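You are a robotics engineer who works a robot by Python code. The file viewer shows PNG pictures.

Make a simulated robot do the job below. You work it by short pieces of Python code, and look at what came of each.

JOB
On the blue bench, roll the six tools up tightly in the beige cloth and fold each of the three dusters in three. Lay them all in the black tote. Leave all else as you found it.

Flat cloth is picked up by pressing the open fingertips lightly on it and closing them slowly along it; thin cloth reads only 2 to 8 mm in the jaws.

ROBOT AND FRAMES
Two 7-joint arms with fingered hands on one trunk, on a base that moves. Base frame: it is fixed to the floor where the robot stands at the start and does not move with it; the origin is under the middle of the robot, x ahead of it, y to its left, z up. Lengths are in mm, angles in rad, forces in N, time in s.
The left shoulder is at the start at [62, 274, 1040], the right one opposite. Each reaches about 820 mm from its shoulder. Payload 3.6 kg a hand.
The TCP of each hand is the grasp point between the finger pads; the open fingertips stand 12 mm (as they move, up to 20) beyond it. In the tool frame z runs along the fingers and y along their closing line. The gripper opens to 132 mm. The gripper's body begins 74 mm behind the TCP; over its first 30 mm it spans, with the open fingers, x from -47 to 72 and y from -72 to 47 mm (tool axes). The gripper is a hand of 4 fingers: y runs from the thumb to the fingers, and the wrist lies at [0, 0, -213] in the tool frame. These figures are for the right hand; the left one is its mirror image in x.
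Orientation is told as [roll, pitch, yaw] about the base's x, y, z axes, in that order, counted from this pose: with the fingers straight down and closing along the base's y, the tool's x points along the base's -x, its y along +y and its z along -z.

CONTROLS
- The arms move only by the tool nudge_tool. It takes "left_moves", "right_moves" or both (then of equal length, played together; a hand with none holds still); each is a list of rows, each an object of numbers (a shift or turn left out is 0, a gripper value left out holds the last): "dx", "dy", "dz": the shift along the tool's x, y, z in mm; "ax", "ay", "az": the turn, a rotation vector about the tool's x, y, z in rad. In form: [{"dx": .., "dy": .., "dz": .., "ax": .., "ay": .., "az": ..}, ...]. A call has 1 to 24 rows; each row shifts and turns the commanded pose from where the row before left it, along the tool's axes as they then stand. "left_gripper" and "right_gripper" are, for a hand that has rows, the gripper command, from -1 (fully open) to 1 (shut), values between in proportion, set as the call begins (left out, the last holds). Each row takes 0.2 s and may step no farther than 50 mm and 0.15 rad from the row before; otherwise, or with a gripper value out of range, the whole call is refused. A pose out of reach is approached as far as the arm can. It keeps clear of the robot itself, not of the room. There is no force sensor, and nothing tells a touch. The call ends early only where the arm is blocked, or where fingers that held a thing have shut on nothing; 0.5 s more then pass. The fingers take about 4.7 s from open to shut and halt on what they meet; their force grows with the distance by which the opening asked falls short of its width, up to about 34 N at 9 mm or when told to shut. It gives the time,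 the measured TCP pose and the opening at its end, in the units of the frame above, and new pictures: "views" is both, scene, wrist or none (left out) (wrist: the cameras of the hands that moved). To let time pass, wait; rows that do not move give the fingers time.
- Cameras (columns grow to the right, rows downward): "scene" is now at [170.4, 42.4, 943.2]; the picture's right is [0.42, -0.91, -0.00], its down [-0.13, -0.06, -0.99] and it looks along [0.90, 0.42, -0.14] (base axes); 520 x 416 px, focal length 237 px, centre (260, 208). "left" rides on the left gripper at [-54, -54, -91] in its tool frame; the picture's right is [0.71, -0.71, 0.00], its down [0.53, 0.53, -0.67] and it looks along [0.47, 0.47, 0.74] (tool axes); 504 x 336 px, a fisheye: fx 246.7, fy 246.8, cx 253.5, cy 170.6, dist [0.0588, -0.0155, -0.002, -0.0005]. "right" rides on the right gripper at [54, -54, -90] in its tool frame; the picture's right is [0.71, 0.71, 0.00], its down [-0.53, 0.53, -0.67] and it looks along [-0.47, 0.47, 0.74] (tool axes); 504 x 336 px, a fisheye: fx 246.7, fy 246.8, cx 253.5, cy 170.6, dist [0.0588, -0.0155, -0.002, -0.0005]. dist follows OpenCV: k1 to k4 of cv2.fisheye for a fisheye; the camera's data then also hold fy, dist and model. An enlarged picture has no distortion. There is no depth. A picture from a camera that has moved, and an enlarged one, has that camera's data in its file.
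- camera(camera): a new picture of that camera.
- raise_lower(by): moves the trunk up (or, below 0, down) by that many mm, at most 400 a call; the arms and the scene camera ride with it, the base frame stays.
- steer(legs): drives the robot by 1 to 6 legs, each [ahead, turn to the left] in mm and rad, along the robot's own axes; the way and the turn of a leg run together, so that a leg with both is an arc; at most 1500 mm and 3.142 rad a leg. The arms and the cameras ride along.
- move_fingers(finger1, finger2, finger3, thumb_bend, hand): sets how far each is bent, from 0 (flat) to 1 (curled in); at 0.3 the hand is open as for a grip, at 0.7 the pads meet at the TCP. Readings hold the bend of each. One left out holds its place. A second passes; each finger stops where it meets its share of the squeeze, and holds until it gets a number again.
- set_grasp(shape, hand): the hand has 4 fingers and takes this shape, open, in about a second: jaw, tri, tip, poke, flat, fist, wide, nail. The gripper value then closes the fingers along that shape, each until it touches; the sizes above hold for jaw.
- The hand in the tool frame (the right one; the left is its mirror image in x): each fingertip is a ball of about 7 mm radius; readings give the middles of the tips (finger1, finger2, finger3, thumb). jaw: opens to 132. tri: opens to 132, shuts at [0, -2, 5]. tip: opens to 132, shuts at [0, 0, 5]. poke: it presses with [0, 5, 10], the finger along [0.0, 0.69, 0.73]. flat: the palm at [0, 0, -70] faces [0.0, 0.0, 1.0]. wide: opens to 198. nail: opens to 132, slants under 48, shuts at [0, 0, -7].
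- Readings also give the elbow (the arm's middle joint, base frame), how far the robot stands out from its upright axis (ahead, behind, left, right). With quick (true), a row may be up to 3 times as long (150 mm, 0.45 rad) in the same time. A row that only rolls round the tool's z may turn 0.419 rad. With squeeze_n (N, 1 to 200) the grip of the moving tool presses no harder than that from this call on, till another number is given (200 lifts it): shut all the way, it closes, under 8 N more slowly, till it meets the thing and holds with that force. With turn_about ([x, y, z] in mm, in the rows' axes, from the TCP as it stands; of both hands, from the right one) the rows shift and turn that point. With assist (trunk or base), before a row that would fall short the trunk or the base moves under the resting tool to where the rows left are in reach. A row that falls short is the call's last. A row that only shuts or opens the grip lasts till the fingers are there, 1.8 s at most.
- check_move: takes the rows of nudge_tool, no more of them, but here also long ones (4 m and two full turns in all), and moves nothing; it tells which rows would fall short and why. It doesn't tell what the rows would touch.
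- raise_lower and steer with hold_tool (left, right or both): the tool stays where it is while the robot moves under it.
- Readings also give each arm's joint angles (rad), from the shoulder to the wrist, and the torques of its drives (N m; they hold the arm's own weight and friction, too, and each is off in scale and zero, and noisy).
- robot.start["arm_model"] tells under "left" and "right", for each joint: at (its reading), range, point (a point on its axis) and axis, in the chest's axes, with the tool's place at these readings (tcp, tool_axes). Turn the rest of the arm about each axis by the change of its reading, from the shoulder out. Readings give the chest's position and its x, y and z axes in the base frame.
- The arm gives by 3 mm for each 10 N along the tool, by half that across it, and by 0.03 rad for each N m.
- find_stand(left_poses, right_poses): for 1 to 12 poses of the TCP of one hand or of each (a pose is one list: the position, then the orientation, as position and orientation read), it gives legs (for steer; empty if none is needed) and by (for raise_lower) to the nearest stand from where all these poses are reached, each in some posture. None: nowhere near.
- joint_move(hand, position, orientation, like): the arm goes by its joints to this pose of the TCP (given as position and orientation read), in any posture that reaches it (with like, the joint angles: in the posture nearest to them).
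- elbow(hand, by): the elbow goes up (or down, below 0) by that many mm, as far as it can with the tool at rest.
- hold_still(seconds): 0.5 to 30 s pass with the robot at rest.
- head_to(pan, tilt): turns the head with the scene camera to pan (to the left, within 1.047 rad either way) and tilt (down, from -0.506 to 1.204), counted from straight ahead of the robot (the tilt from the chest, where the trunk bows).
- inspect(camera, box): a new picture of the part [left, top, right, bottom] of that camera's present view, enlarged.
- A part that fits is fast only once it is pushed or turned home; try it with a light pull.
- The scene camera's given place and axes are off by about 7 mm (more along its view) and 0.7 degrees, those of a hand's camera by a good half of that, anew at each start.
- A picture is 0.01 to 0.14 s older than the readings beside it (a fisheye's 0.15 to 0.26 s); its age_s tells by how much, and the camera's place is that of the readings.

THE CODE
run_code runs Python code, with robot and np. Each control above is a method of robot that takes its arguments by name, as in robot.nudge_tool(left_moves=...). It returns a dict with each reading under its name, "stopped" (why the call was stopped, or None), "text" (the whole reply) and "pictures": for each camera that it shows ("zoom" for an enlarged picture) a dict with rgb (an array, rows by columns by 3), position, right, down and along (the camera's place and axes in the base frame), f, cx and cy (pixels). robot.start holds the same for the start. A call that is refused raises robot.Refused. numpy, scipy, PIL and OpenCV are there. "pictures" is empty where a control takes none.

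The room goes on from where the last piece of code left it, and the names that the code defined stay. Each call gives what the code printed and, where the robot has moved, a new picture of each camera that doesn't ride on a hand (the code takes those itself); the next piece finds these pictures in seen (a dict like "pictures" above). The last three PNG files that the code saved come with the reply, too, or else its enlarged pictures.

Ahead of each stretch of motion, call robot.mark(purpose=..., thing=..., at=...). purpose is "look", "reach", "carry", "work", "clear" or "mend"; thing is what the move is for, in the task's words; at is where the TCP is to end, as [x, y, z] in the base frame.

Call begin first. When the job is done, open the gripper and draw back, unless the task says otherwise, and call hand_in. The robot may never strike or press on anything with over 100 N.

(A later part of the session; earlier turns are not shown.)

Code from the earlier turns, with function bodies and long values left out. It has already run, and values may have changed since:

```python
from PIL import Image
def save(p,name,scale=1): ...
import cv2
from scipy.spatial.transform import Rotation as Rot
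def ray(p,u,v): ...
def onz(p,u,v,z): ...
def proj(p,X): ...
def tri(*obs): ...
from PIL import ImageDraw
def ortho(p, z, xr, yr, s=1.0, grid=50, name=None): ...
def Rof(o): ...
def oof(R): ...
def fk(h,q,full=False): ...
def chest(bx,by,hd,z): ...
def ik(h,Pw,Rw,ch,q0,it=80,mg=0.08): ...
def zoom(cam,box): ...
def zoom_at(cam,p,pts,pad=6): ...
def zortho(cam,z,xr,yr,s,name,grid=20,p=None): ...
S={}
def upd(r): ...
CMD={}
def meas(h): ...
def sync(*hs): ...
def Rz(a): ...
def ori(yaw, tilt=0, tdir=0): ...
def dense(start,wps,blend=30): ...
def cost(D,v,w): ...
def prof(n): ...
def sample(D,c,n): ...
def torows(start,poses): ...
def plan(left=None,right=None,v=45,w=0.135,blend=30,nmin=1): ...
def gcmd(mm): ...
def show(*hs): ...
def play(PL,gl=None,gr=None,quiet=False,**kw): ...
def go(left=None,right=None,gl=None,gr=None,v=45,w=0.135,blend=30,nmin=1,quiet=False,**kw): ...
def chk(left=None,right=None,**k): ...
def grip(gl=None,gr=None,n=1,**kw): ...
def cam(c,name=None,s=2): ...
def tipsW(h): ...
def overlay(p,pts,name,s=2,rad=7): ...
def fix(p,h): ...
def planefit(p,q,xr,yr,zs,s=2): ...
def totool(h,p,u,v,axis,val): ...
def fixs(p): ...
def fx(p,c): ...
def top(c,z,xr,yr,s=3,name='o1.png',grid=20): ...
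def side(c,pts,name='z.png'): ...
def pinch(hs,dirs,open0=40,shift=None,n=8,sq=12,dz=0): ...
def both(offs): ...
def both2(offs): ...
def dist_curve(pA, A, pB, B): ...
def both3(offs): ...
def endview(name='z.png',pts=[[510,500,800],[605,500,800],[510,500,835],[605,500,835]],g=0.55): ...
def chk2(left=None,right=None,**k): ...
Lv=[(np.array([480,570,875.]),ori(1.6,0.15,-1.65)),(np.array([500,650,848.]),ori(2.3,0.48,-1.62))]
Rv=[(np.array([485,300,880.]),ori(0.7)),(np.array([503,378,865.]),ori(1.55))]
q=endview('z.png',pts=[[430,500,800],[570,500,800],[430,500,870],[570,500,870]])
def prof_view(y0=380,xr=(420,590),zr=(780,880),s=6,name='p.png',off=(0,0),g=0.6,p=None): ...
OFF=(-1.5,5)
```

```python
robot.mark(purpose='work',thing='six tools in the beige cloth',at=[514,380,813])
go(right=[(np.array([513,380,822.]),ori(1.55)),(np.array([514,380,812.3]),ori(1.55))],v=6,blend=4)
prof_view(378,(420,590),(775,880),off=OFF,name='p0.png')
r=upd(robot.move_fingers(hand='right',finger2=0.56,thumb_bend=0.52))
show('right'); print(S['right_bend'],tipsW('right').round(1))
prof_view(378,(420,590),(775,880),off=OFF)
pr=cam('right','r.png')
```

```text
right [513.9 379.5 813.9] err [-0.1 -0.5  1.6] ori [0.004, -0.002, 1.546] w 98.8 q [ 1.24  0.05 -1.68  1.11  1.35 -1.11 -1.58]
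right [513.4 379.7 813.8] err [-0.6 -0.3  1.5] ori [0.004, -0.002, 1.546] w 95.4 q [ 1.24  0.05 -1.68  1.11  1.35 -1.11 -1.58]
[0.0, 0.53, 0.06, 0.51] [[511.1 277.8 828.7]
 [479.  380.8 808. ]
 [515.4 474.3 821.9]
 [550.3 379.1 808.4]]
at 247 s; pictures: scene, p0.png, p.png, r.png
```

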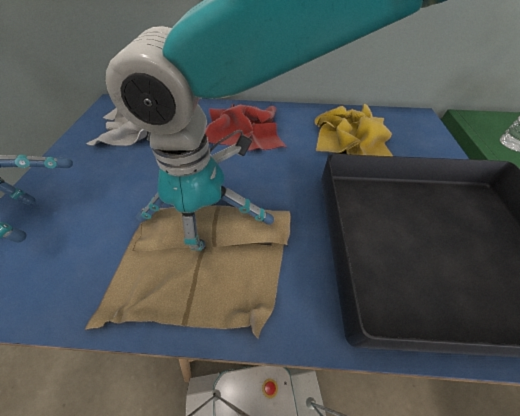

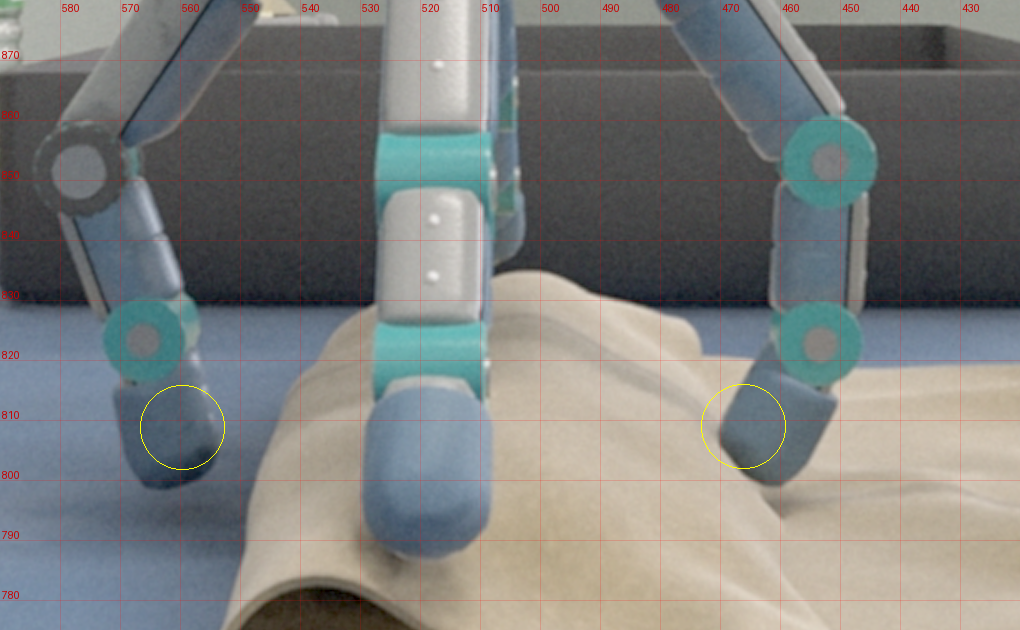

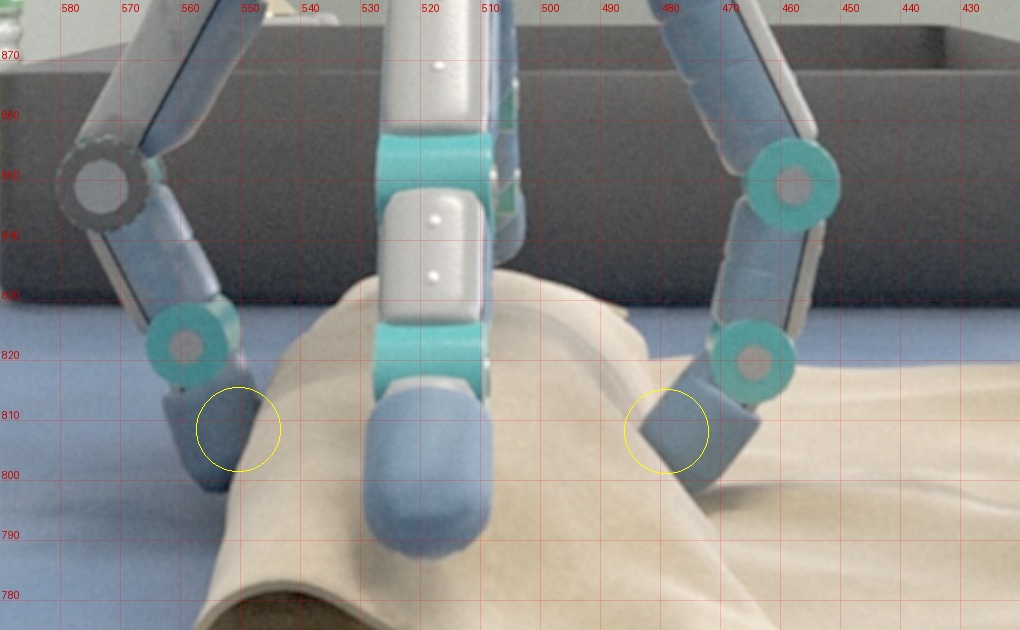

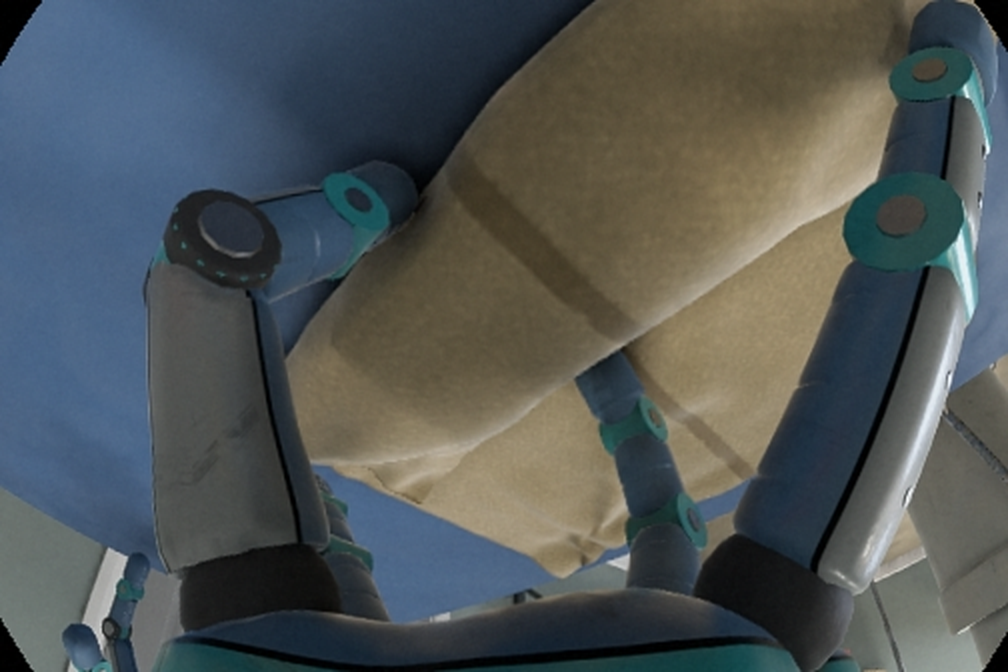

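```python
r=upd(robot.move_fingers(hand='right',finger2=0.66))
print(r['text'][:600])
show('right'); print(S['right_bend'],tipsW('right').round(1))
prof_view(378,(420,590),(775,880),off=OFF)
pr=cam('right','r.png')
top('scene',810,(400,580),(220,530),s=3.4,name='o1.png')
```

```text
time: 248.4
left_position: [501.4, 649.3, 848.3]
left_orientation: [0.349, 0.335, 2.36]
left_gripper_width: 108.8
left_shape: tip
left_bend: [0.06, 0.37, 0.05, 0.38]
left_fingertips: [[-95.5, 0.1, -9.1], [-0.2, 61.5, 6.1], [96.0, 0.5, -10.0], [0.3, -61.8, 5.1]]
left_joint angles: [0.75, 1.042, -1.176, 1.436, -1.332, 1.018, 0.873]
left_joint torques: [9.86, 8.86, 4.54, 1.44, 0.18, -0.11, -0.17]
left_elbow: [258.0, 821.8, 1170.0]
right_position: [513.1, 379.9, 814.1]
right_orientation: [0.005, -0.002, 1.546]
right_gripper_width: 95.6
right_shape: fingers
right_bend: [0.0, 0.54, 0.06, 0.51]
right
right [513.1 379.9 814.1] err [-0.9 -0.1  1.8] ori [0.005, -0.002, 1.546] w 95.6 q [ 1.24  0.05 -1.68  1.11  1.35 -1.11 -1.58]
[0.0, 0.54, 0.06, 0.51] [[510.8 278.  829. ]
 [482.3 380.4 804.8]
 [515.1 474.5 822.2]
 [551.  379.3 807.9]]
at 248 s; pictures: scene, p.png, r.png, o1.png
```

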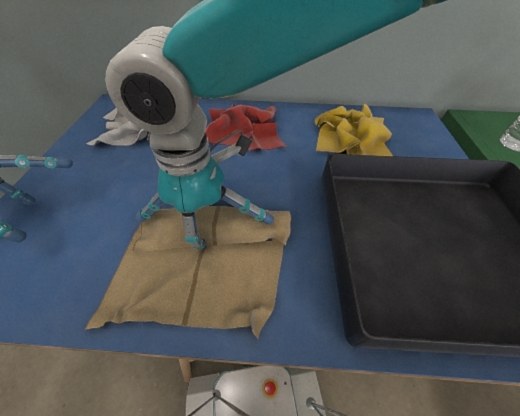

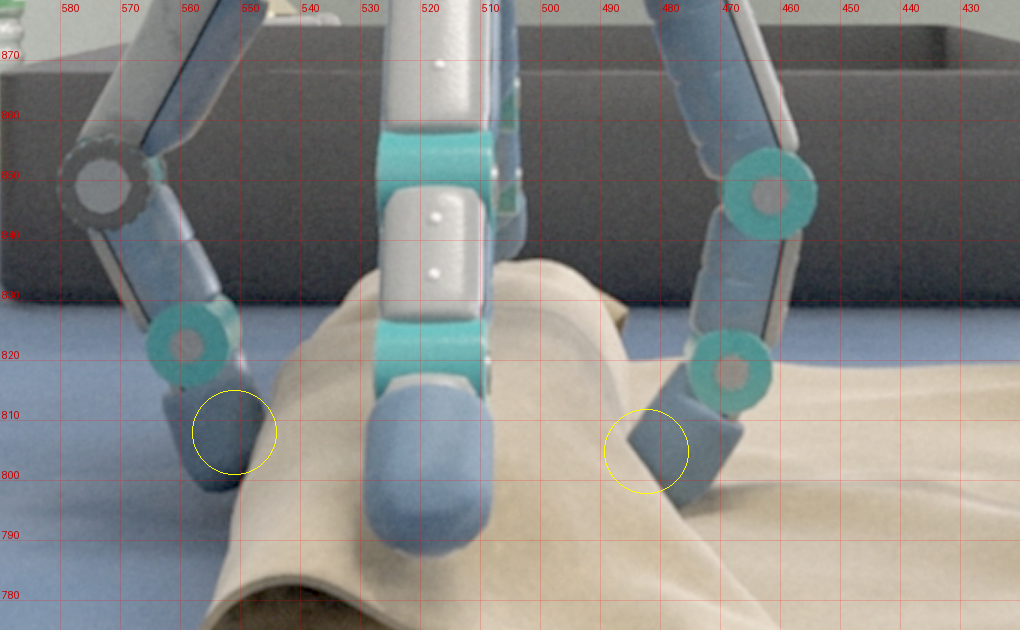

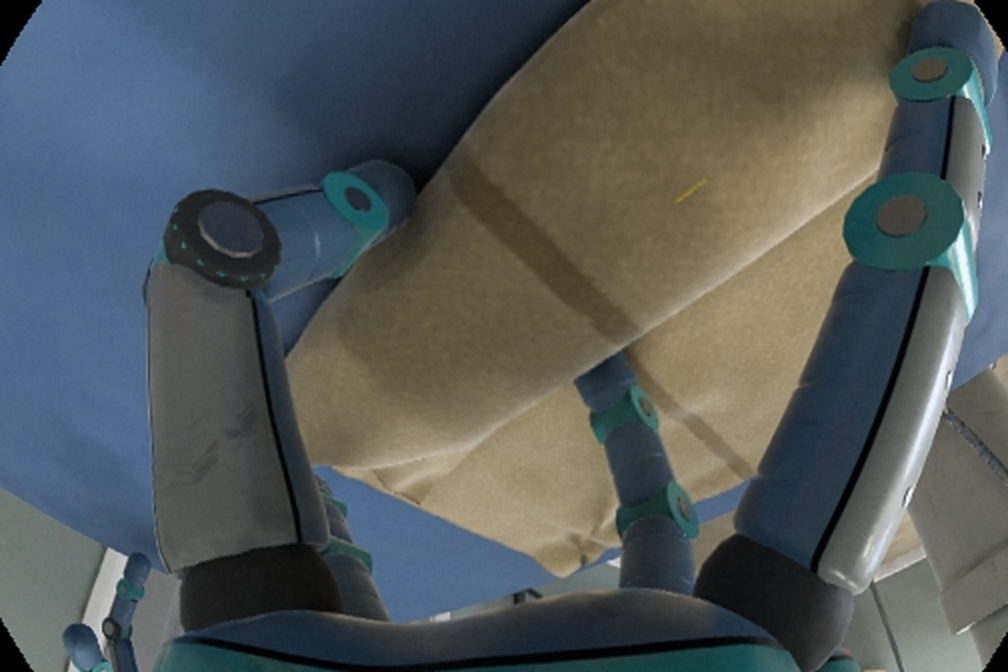

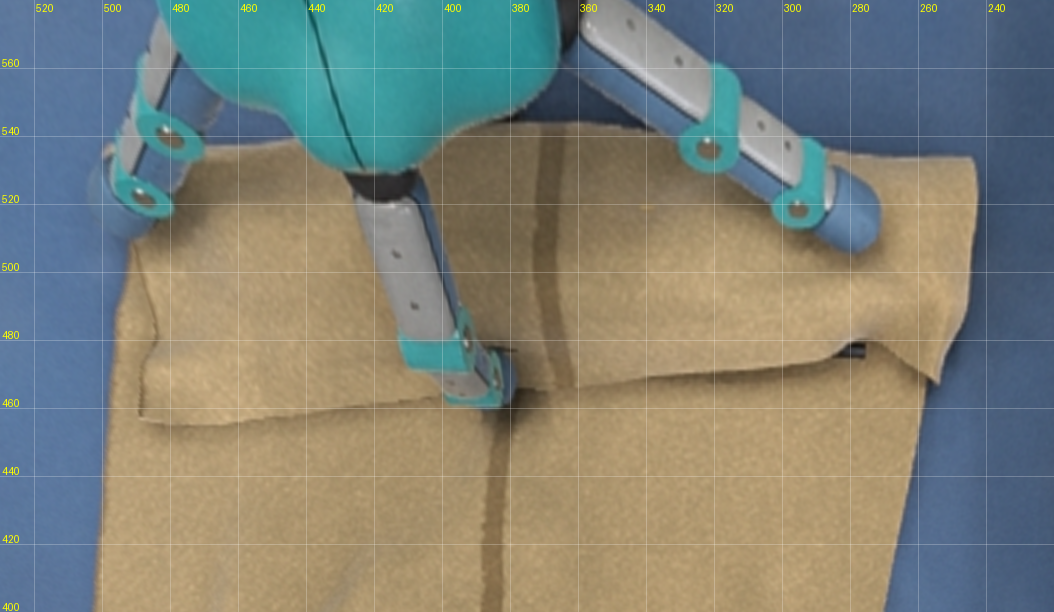

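```python
def about(P,R,piv,ang,shift=(0,0,0)):
    # turn about the roll's axis through piv; ang>0 lowers the near side (rolls toward the robot)
    Q=Rot.from_rotvec(np.array([np.sin(-0.02),-np.cos(-0.02),0])*ang).as_matrix()
    piv=np.array(piv,float); return (piv+Q@(P-piv)+np.array(shift,float),Q@R)
P,R=CMD['right']
go(right=[about(P,R,[548,380,806],-0.15)],v=3,w=0.035)
print(S['right_bend'],tipsW('right').round(1))
prof_view(378,(420,590),(775,880),off=OFF)
pr=cam('right','r.png')
```

```text
right [514.7 379.6 819.2] err [-0.6 -0.4  1.9] ori [0.15, -0.002, 1.545] w 96.2 q [ 1.21  0.04 -1.59  0.97  1.5  -1.18 -1.78]
[0.0, 0.58, 0.04, 0.5] [[514.5 277.6 833.9]
 [489.9 380.3 814.4]
 [518.8 476.2 828.4]
 [552.8 378.  808.1]]
at 250 s; pictures: scene, p.png, r.png
```

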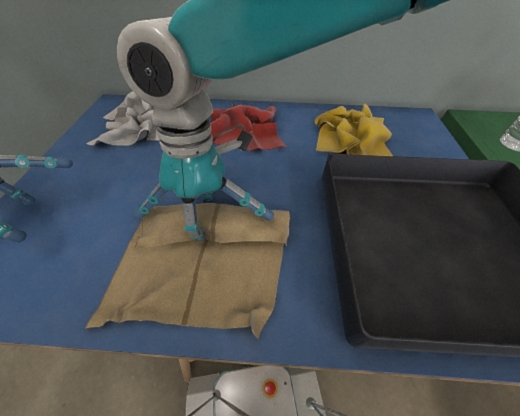

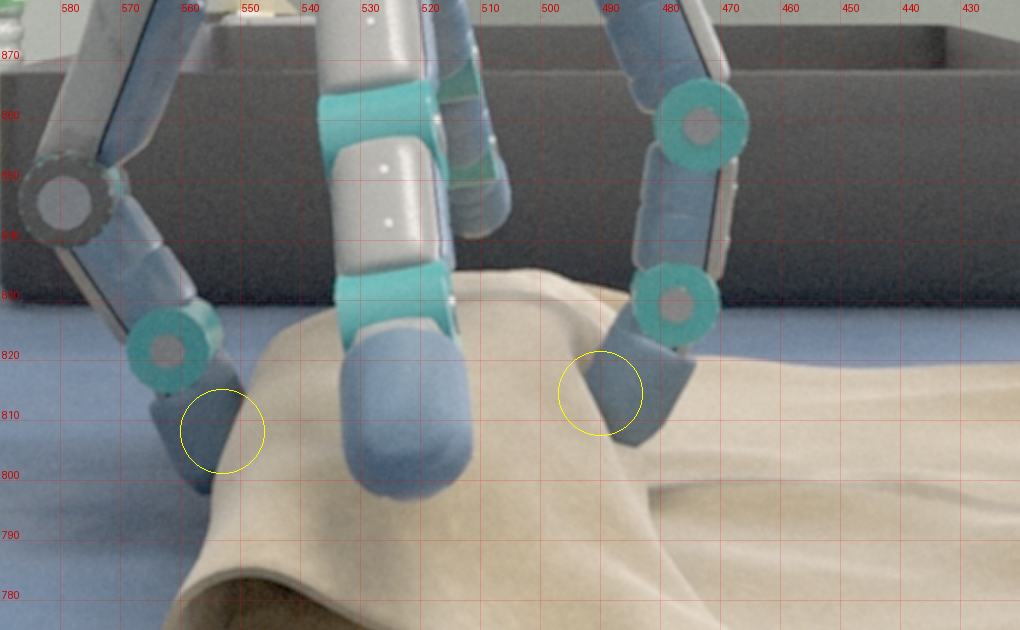

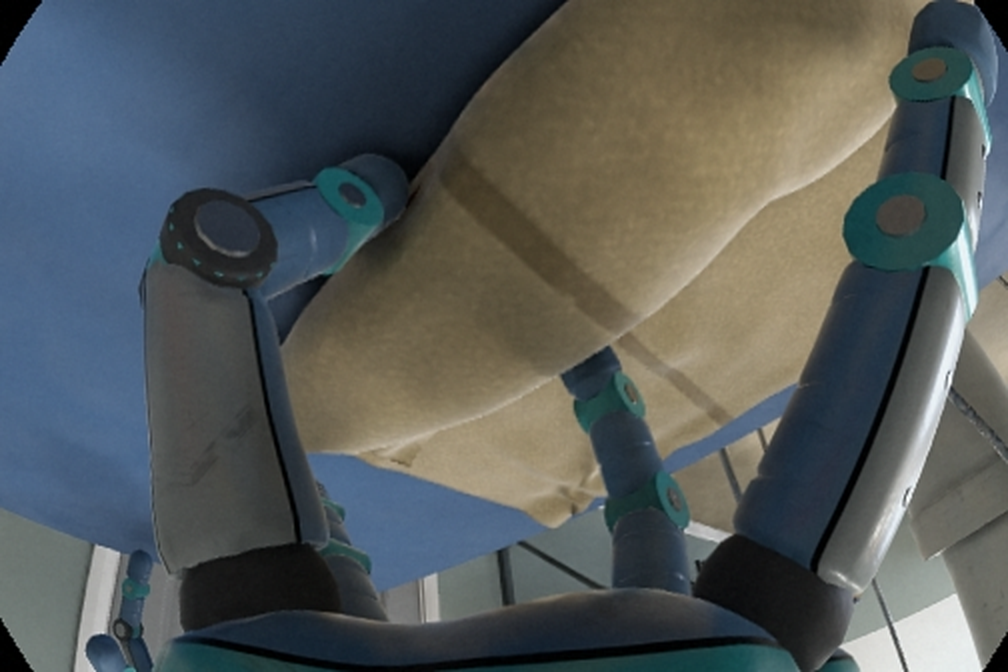

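```python
ps=side('scene',[[x,y,812] for x in (450,560) for y in (250,500)],'z.png')
ps2=side('scene',[[x,y,812] for x in (460,520) for y in (340,420)],'z2.png')
q=endview('z3.png',pts=[[450,500,795],[570,500,795],[450,500,850],[570,500,850]])
```

```text
at 250 s; pictures: z.png, z2.png, z3.png
```

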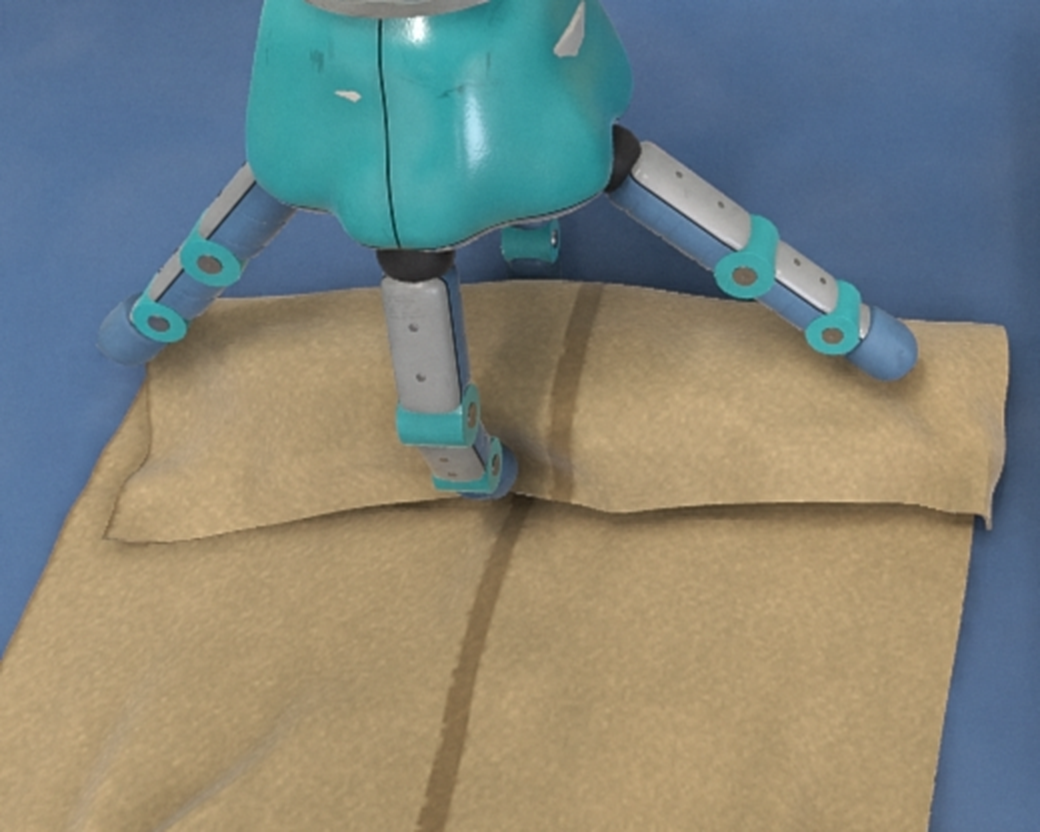

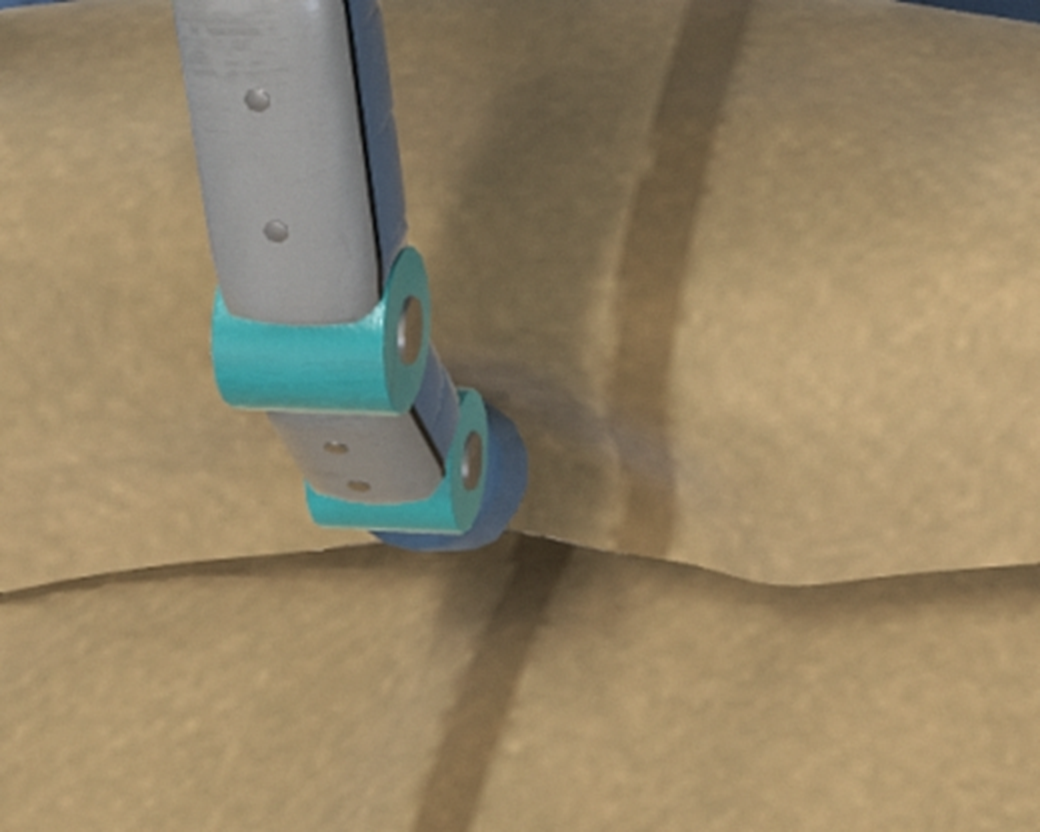

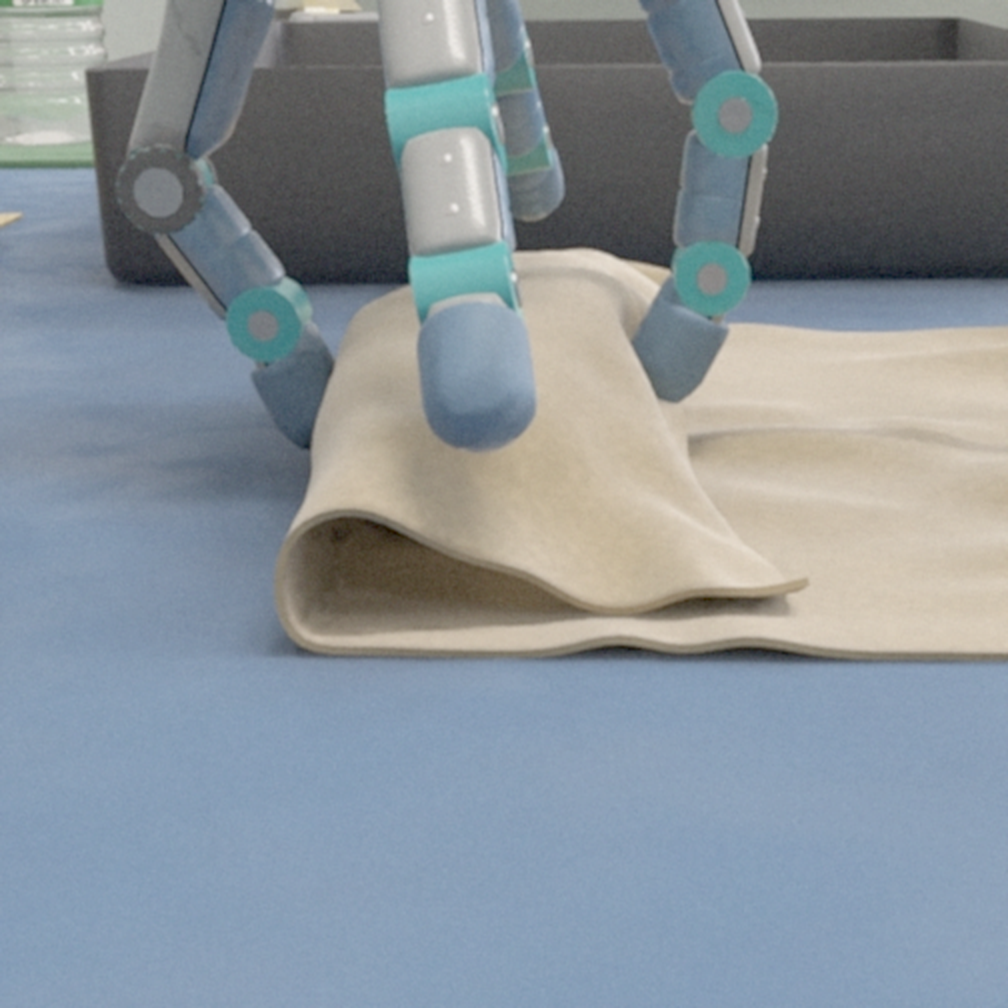

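```python
robot.mark(purpose='clear',thing='six tools in the beige cloth',at=[512,378,870])
r=upd(robot.move_fingers(hand='right',finger2=0.52,thumb_bend=0.46))
prof_view(378,(420,590),(775,880),off=OFF,name='p0.png')
go(right=[(np.array([513,380,845.]),ori(1.55,-0.1,-0.02)),(np.array([505,370,880.]),ori(1.3))],v=20)
prof_view(378,(420,590),(775,880),off=OFF)
top('scene',805,(330,590),(220,550),s=3.2,name='o1.png')
```

```text
right [505.  369.2 881.3] err [ 0.  -0.8  1.3] ori [0.002, -0.002, 1.295] w 99.0 q [ 1.35  0.18 -1.62  1.38  1.38 -1.2  -1.2 ]
at 253 s; pictures: scene, p0.png, p.png, o1.png
```

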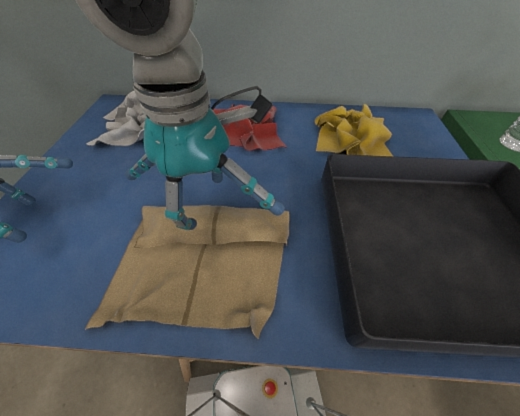

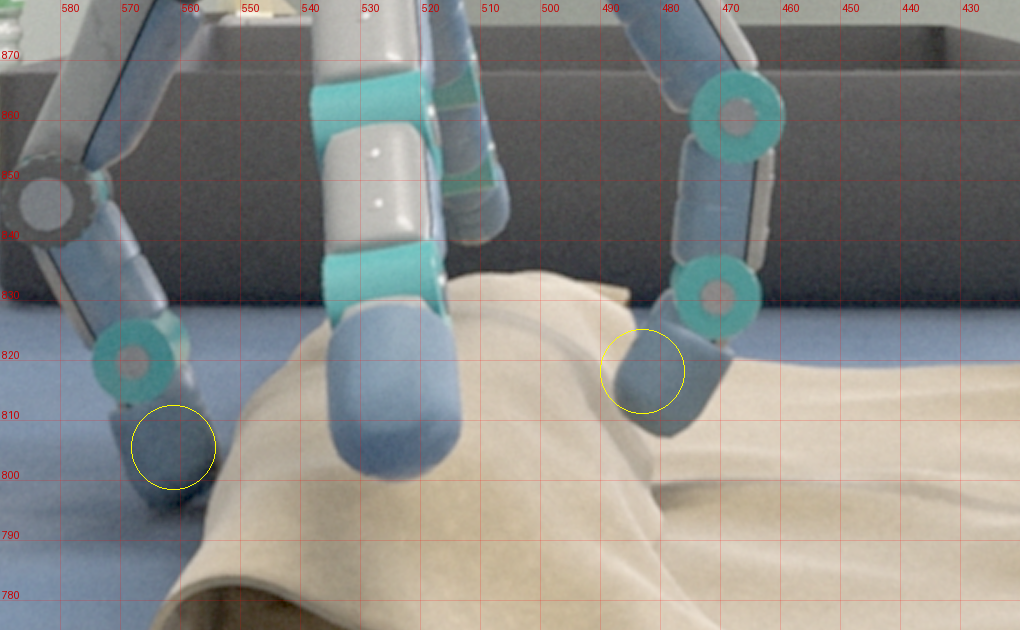

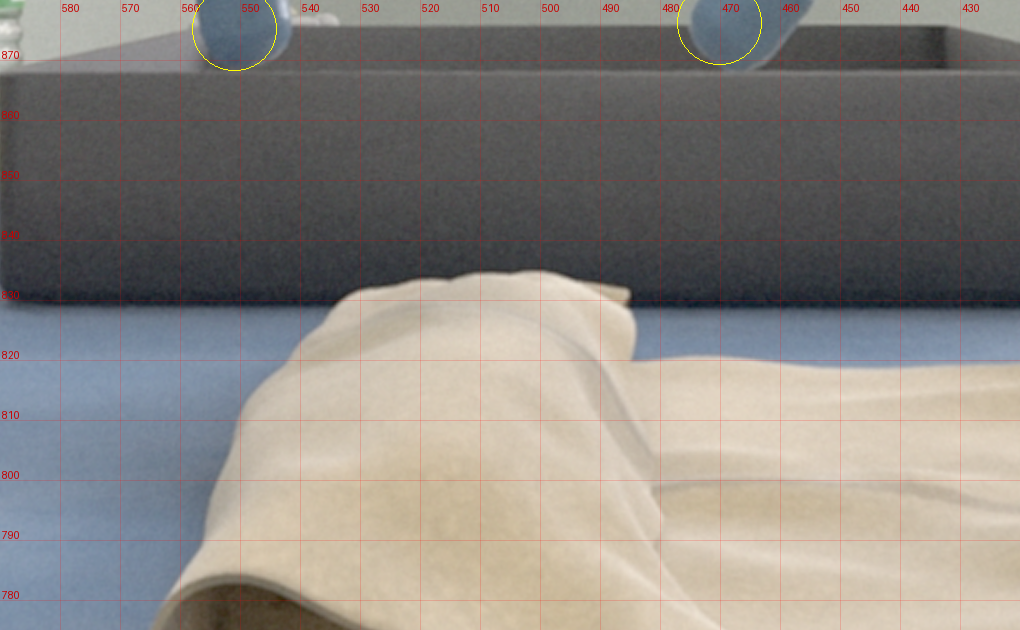

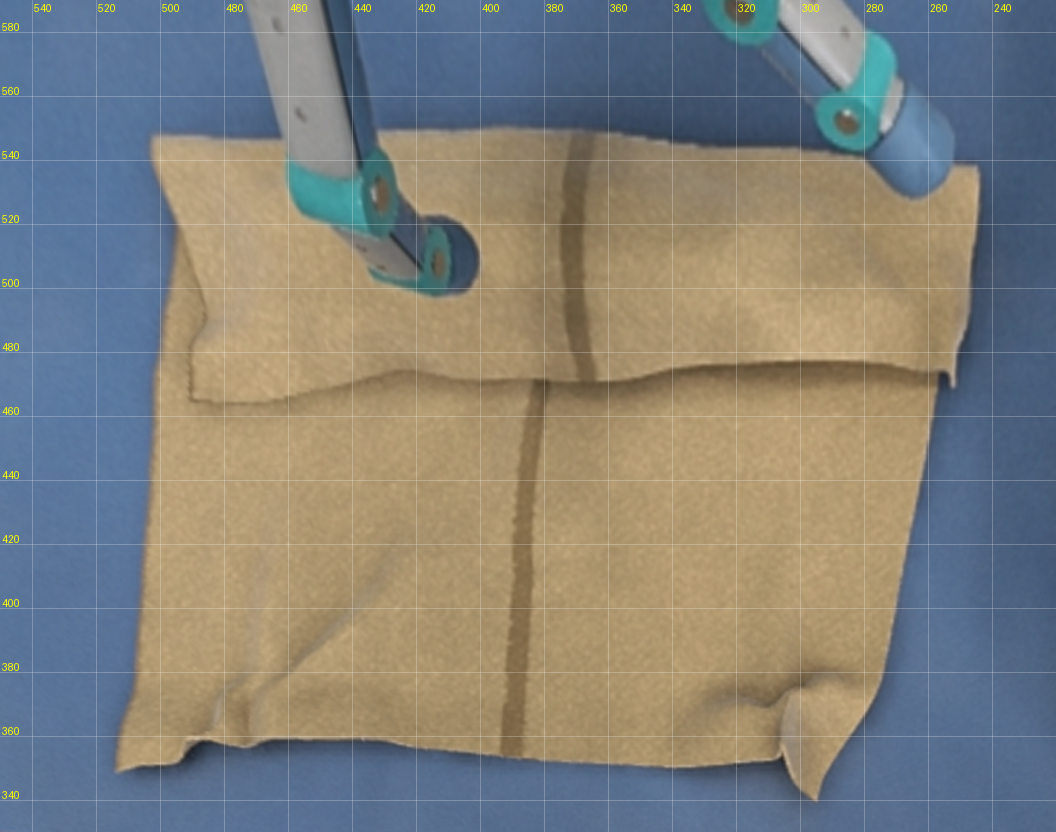

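```python
robot.mark(purpose='reach',thing='beige cloth',at=[362,505,850])
Lw=[(np.array([430,580,870.]),ori(1.0,0.15,-1.6)),(np.array([364,505,852.]),ori(-0.09))]
Rw=[(np.array([420,320,875.]),ori(0.5)),(np.array([358,290,850.]),ori(-0.09))]
print(chk2(Lw,Rw))
go(left=Lw,right=Rw,gl=26,gr=26)
print(S['right_shape'],S['right_bend'],S['right_fingertips'])
pr=fix(cam('right'),'right'); q=fix(zoom_at('right',pr,[[x,y,800] for x in (330,410) for y in (255,335)]),'right')
a=ortho(q,800,(325,415),(250,340),9,grid=10,name='o1.png')
pl=fix(cam('left'),'left'); q2=fix(zoom_at('left',pl,[[x,y,803] for x in (330,410) for y in (460,540)]),'left')
b=ortho(q2,804,(325,415),(455,545),9,grid=10,name='o2.png')
```

```text
every row is in reach
left [365.3 504.1 852.9] err [ 1.3 -0.9  0.9] ori [0.002, 0.002, -0.091] w 24.4 q [ 1.    0.83 -1.66  2.18 -2.23  1.26 -0.13]
right [357.9 289.9 850.8] err [-0.1 -0.1  0.8] ori [0.005, 0.002, -0.091] w 26.0 q [ 1.07  0.3  -1.66  1.96  0.95 -1.4   0.64]
tip [0.06, 0.62, 0.05, 0.62] [[95.4, -0.3, -8.5], [-0.1, 20.5, 5.3], [-95.9, -0.7, -9.9], [-0.4, -19.7, 4.7]]
at 258 s; pictures: scene, o1.png, o2.png
```

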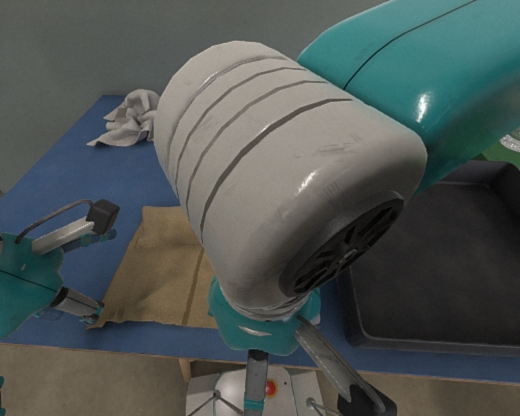

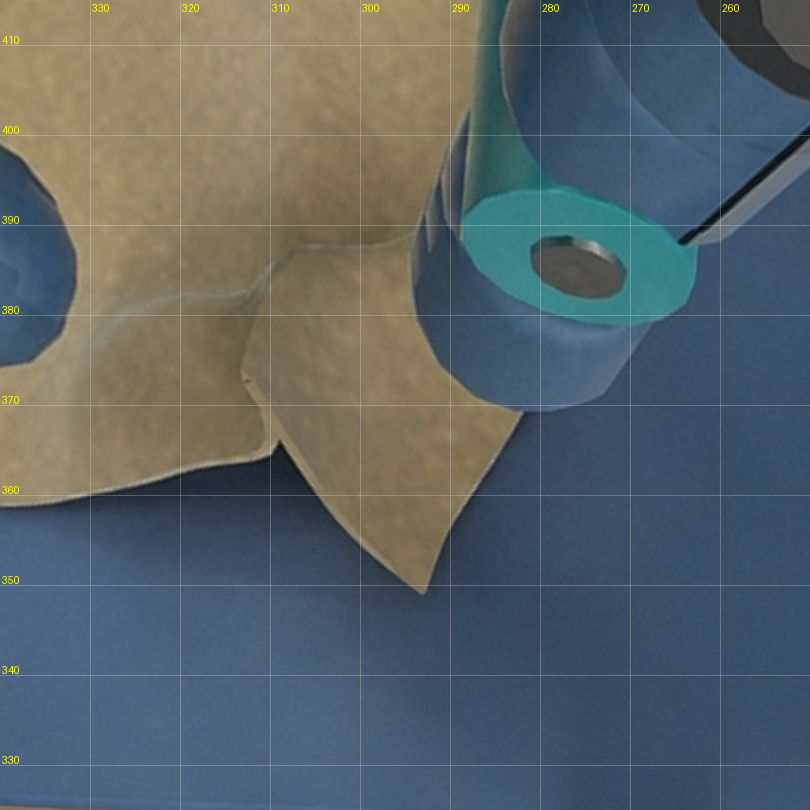

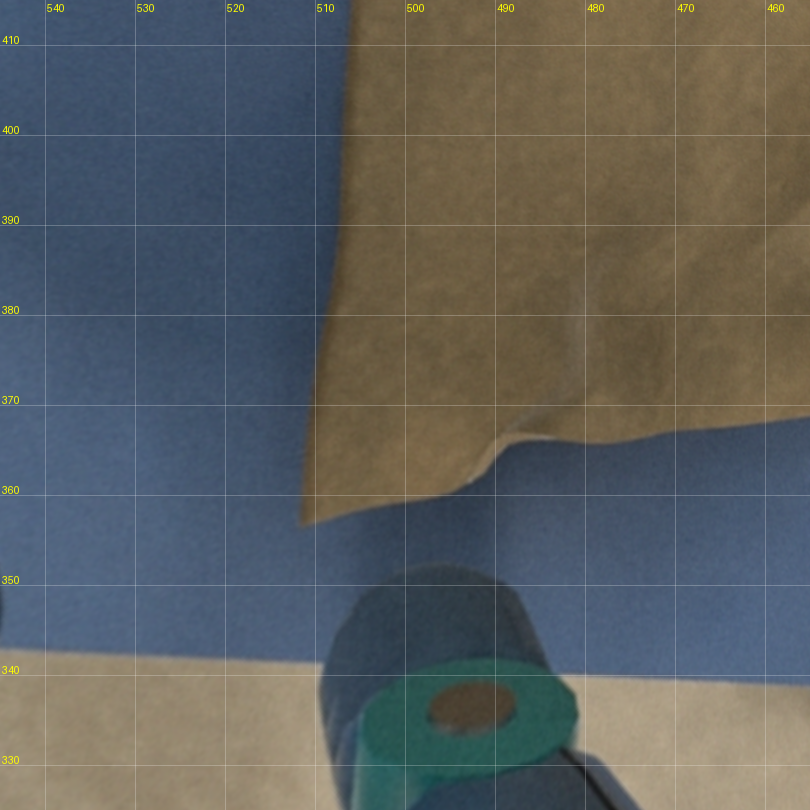

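```python
go(left=[np.array([366,502.5,828.]),np.array([366.5,502.5,812.8])],right=[np.array([358,294,825.]),np.array([358,294,809.])],gl=18,gr=20,v=14,blend=8)
P,R=CMD['left']; P2,R2=CMD['right']
play({'left':[(P+np.array([0.3,3.5,0])*min(1,(i+1)/5),R) for i in range(6)],'right':[(P2,R2)]*6},gl=0,gr=0,squeeze_n=12)
ql=side('left',[[x,y,810] for x in (345,400) for y in (475,530)],'z2.png')
qr=side('right',[[x,y,805] for x in (335,395) for y in (265,325)],'z3.png')
```

```text
left [367.1 501.6 813.9] err [ 0.6 -0.9  1.1] ori [0.002, 0.002, -0.089] w 17.8 q [ 0.94  0.78 -1.69  2.06 -2.29  1.2  -0.16]
right [357.2 294.5 810.3] err [-0.8  0.5  1.3] ori [0.005, 0.002, -0.089] w 19.6 q [ 1.01  0.26 -1.71  1.84  0.89 -1.33  0.59]
left [368.  503.  816.7] err [ 1.2 -3.   3.9] ori [-0.002, -0.002, -0.091] w 0.0 q [ 0.94  0.78 -1.69  2.07 -2.28  1.2  -0.17]
right [357.2 294.6 812. ] err [-0.8  0.6  3. ] ori [0.007, 0.0, -0.087] w 0.0 q [ 1.01  0.26 -1.71  1.84  0.9  -1.33  0.59]
at 262 s; pictures: scene, z2.png, z3.png
```

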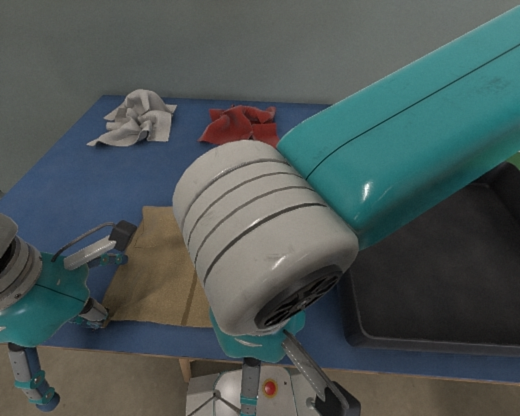

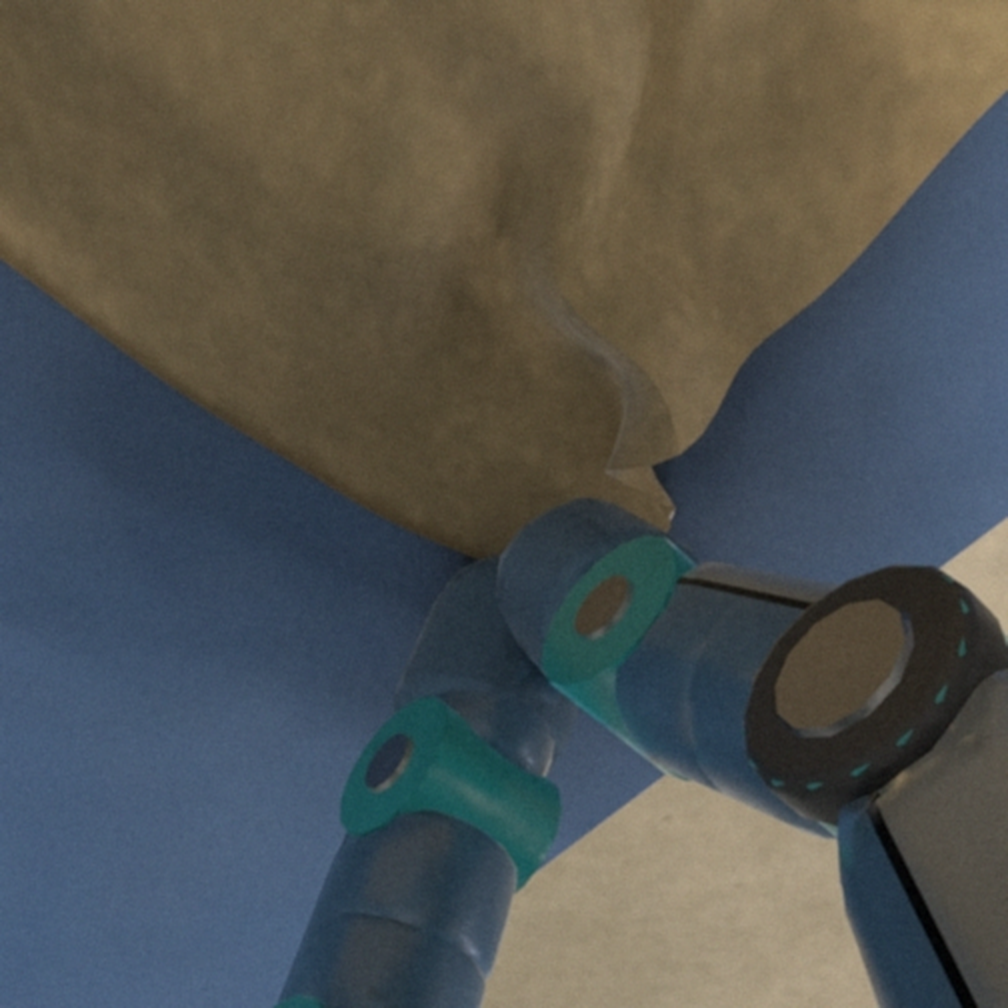

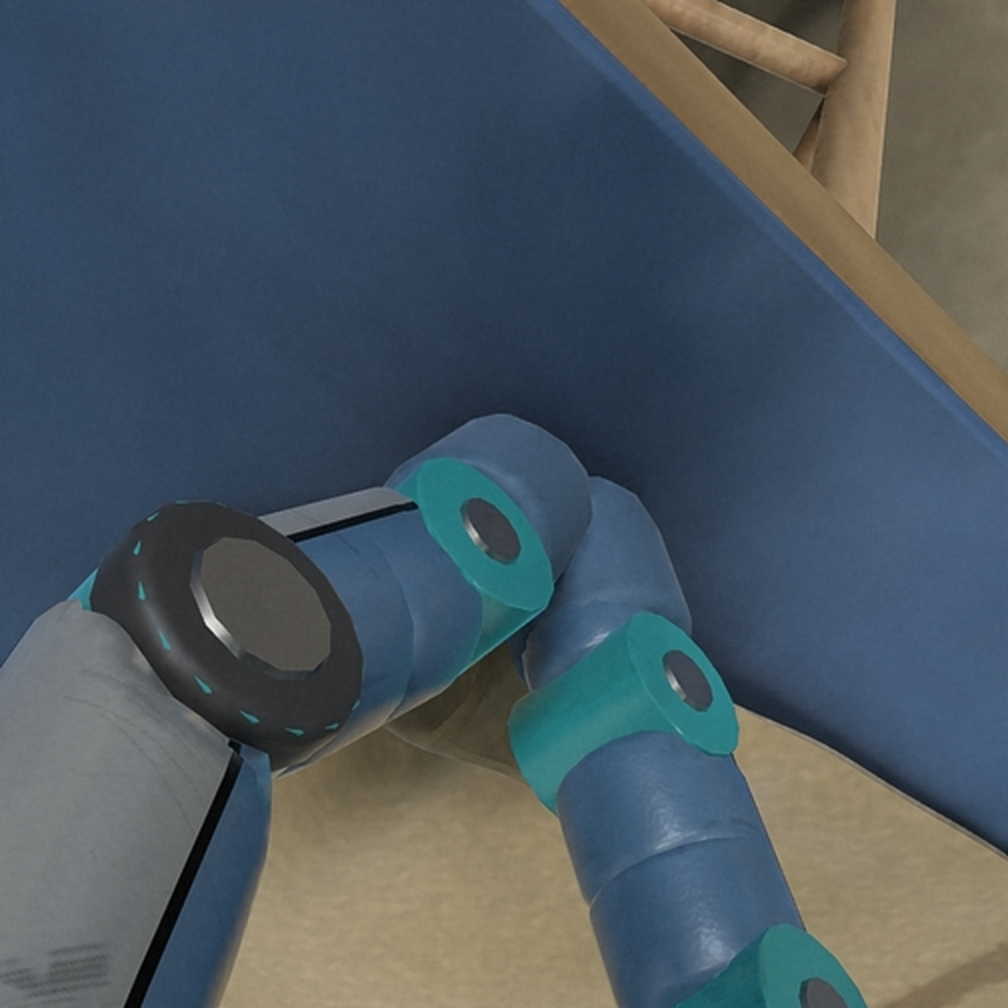

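```python
robot.mark(purpose='work',thing='beige cloth',at=[372,510,845])
go(left=[np.array([367,506,828.]),np.array([371,510,845.])],right=[np.array([358,292,824.]),np.array([362,286,841.])],v=12,blend=8)
pl=cam('left'); pr=cam('right')
I=np.concatenate([pl['rgb'],pr['rgb']],0)
Image.fromarray(I).resize((1008,1344),Image.LANCZOS).save('lr.png')
qr=side('right',[[x,y,820] for x in (335,410) for y in (255,335)],'z3.png')
```

```text
left [372.3 509.5 845.3] err [ 1.3 -0.5  0.3] ori [0.0, 0.002, -0.089] w 0.0 q [ 0.99  0.84 -1.66  2.14 -2.22  1.23 -0.17]
right [361.4 286.2 841.7] err [-0.6  0.2  0.7] ori [0.005, 0.002, -0.089] w 0.0 q [ 1.05  0.31 -1.67  1.94  0.94 -1.38  0.61]
at 264 s; pictures: scene, lr.png, z3.png
```

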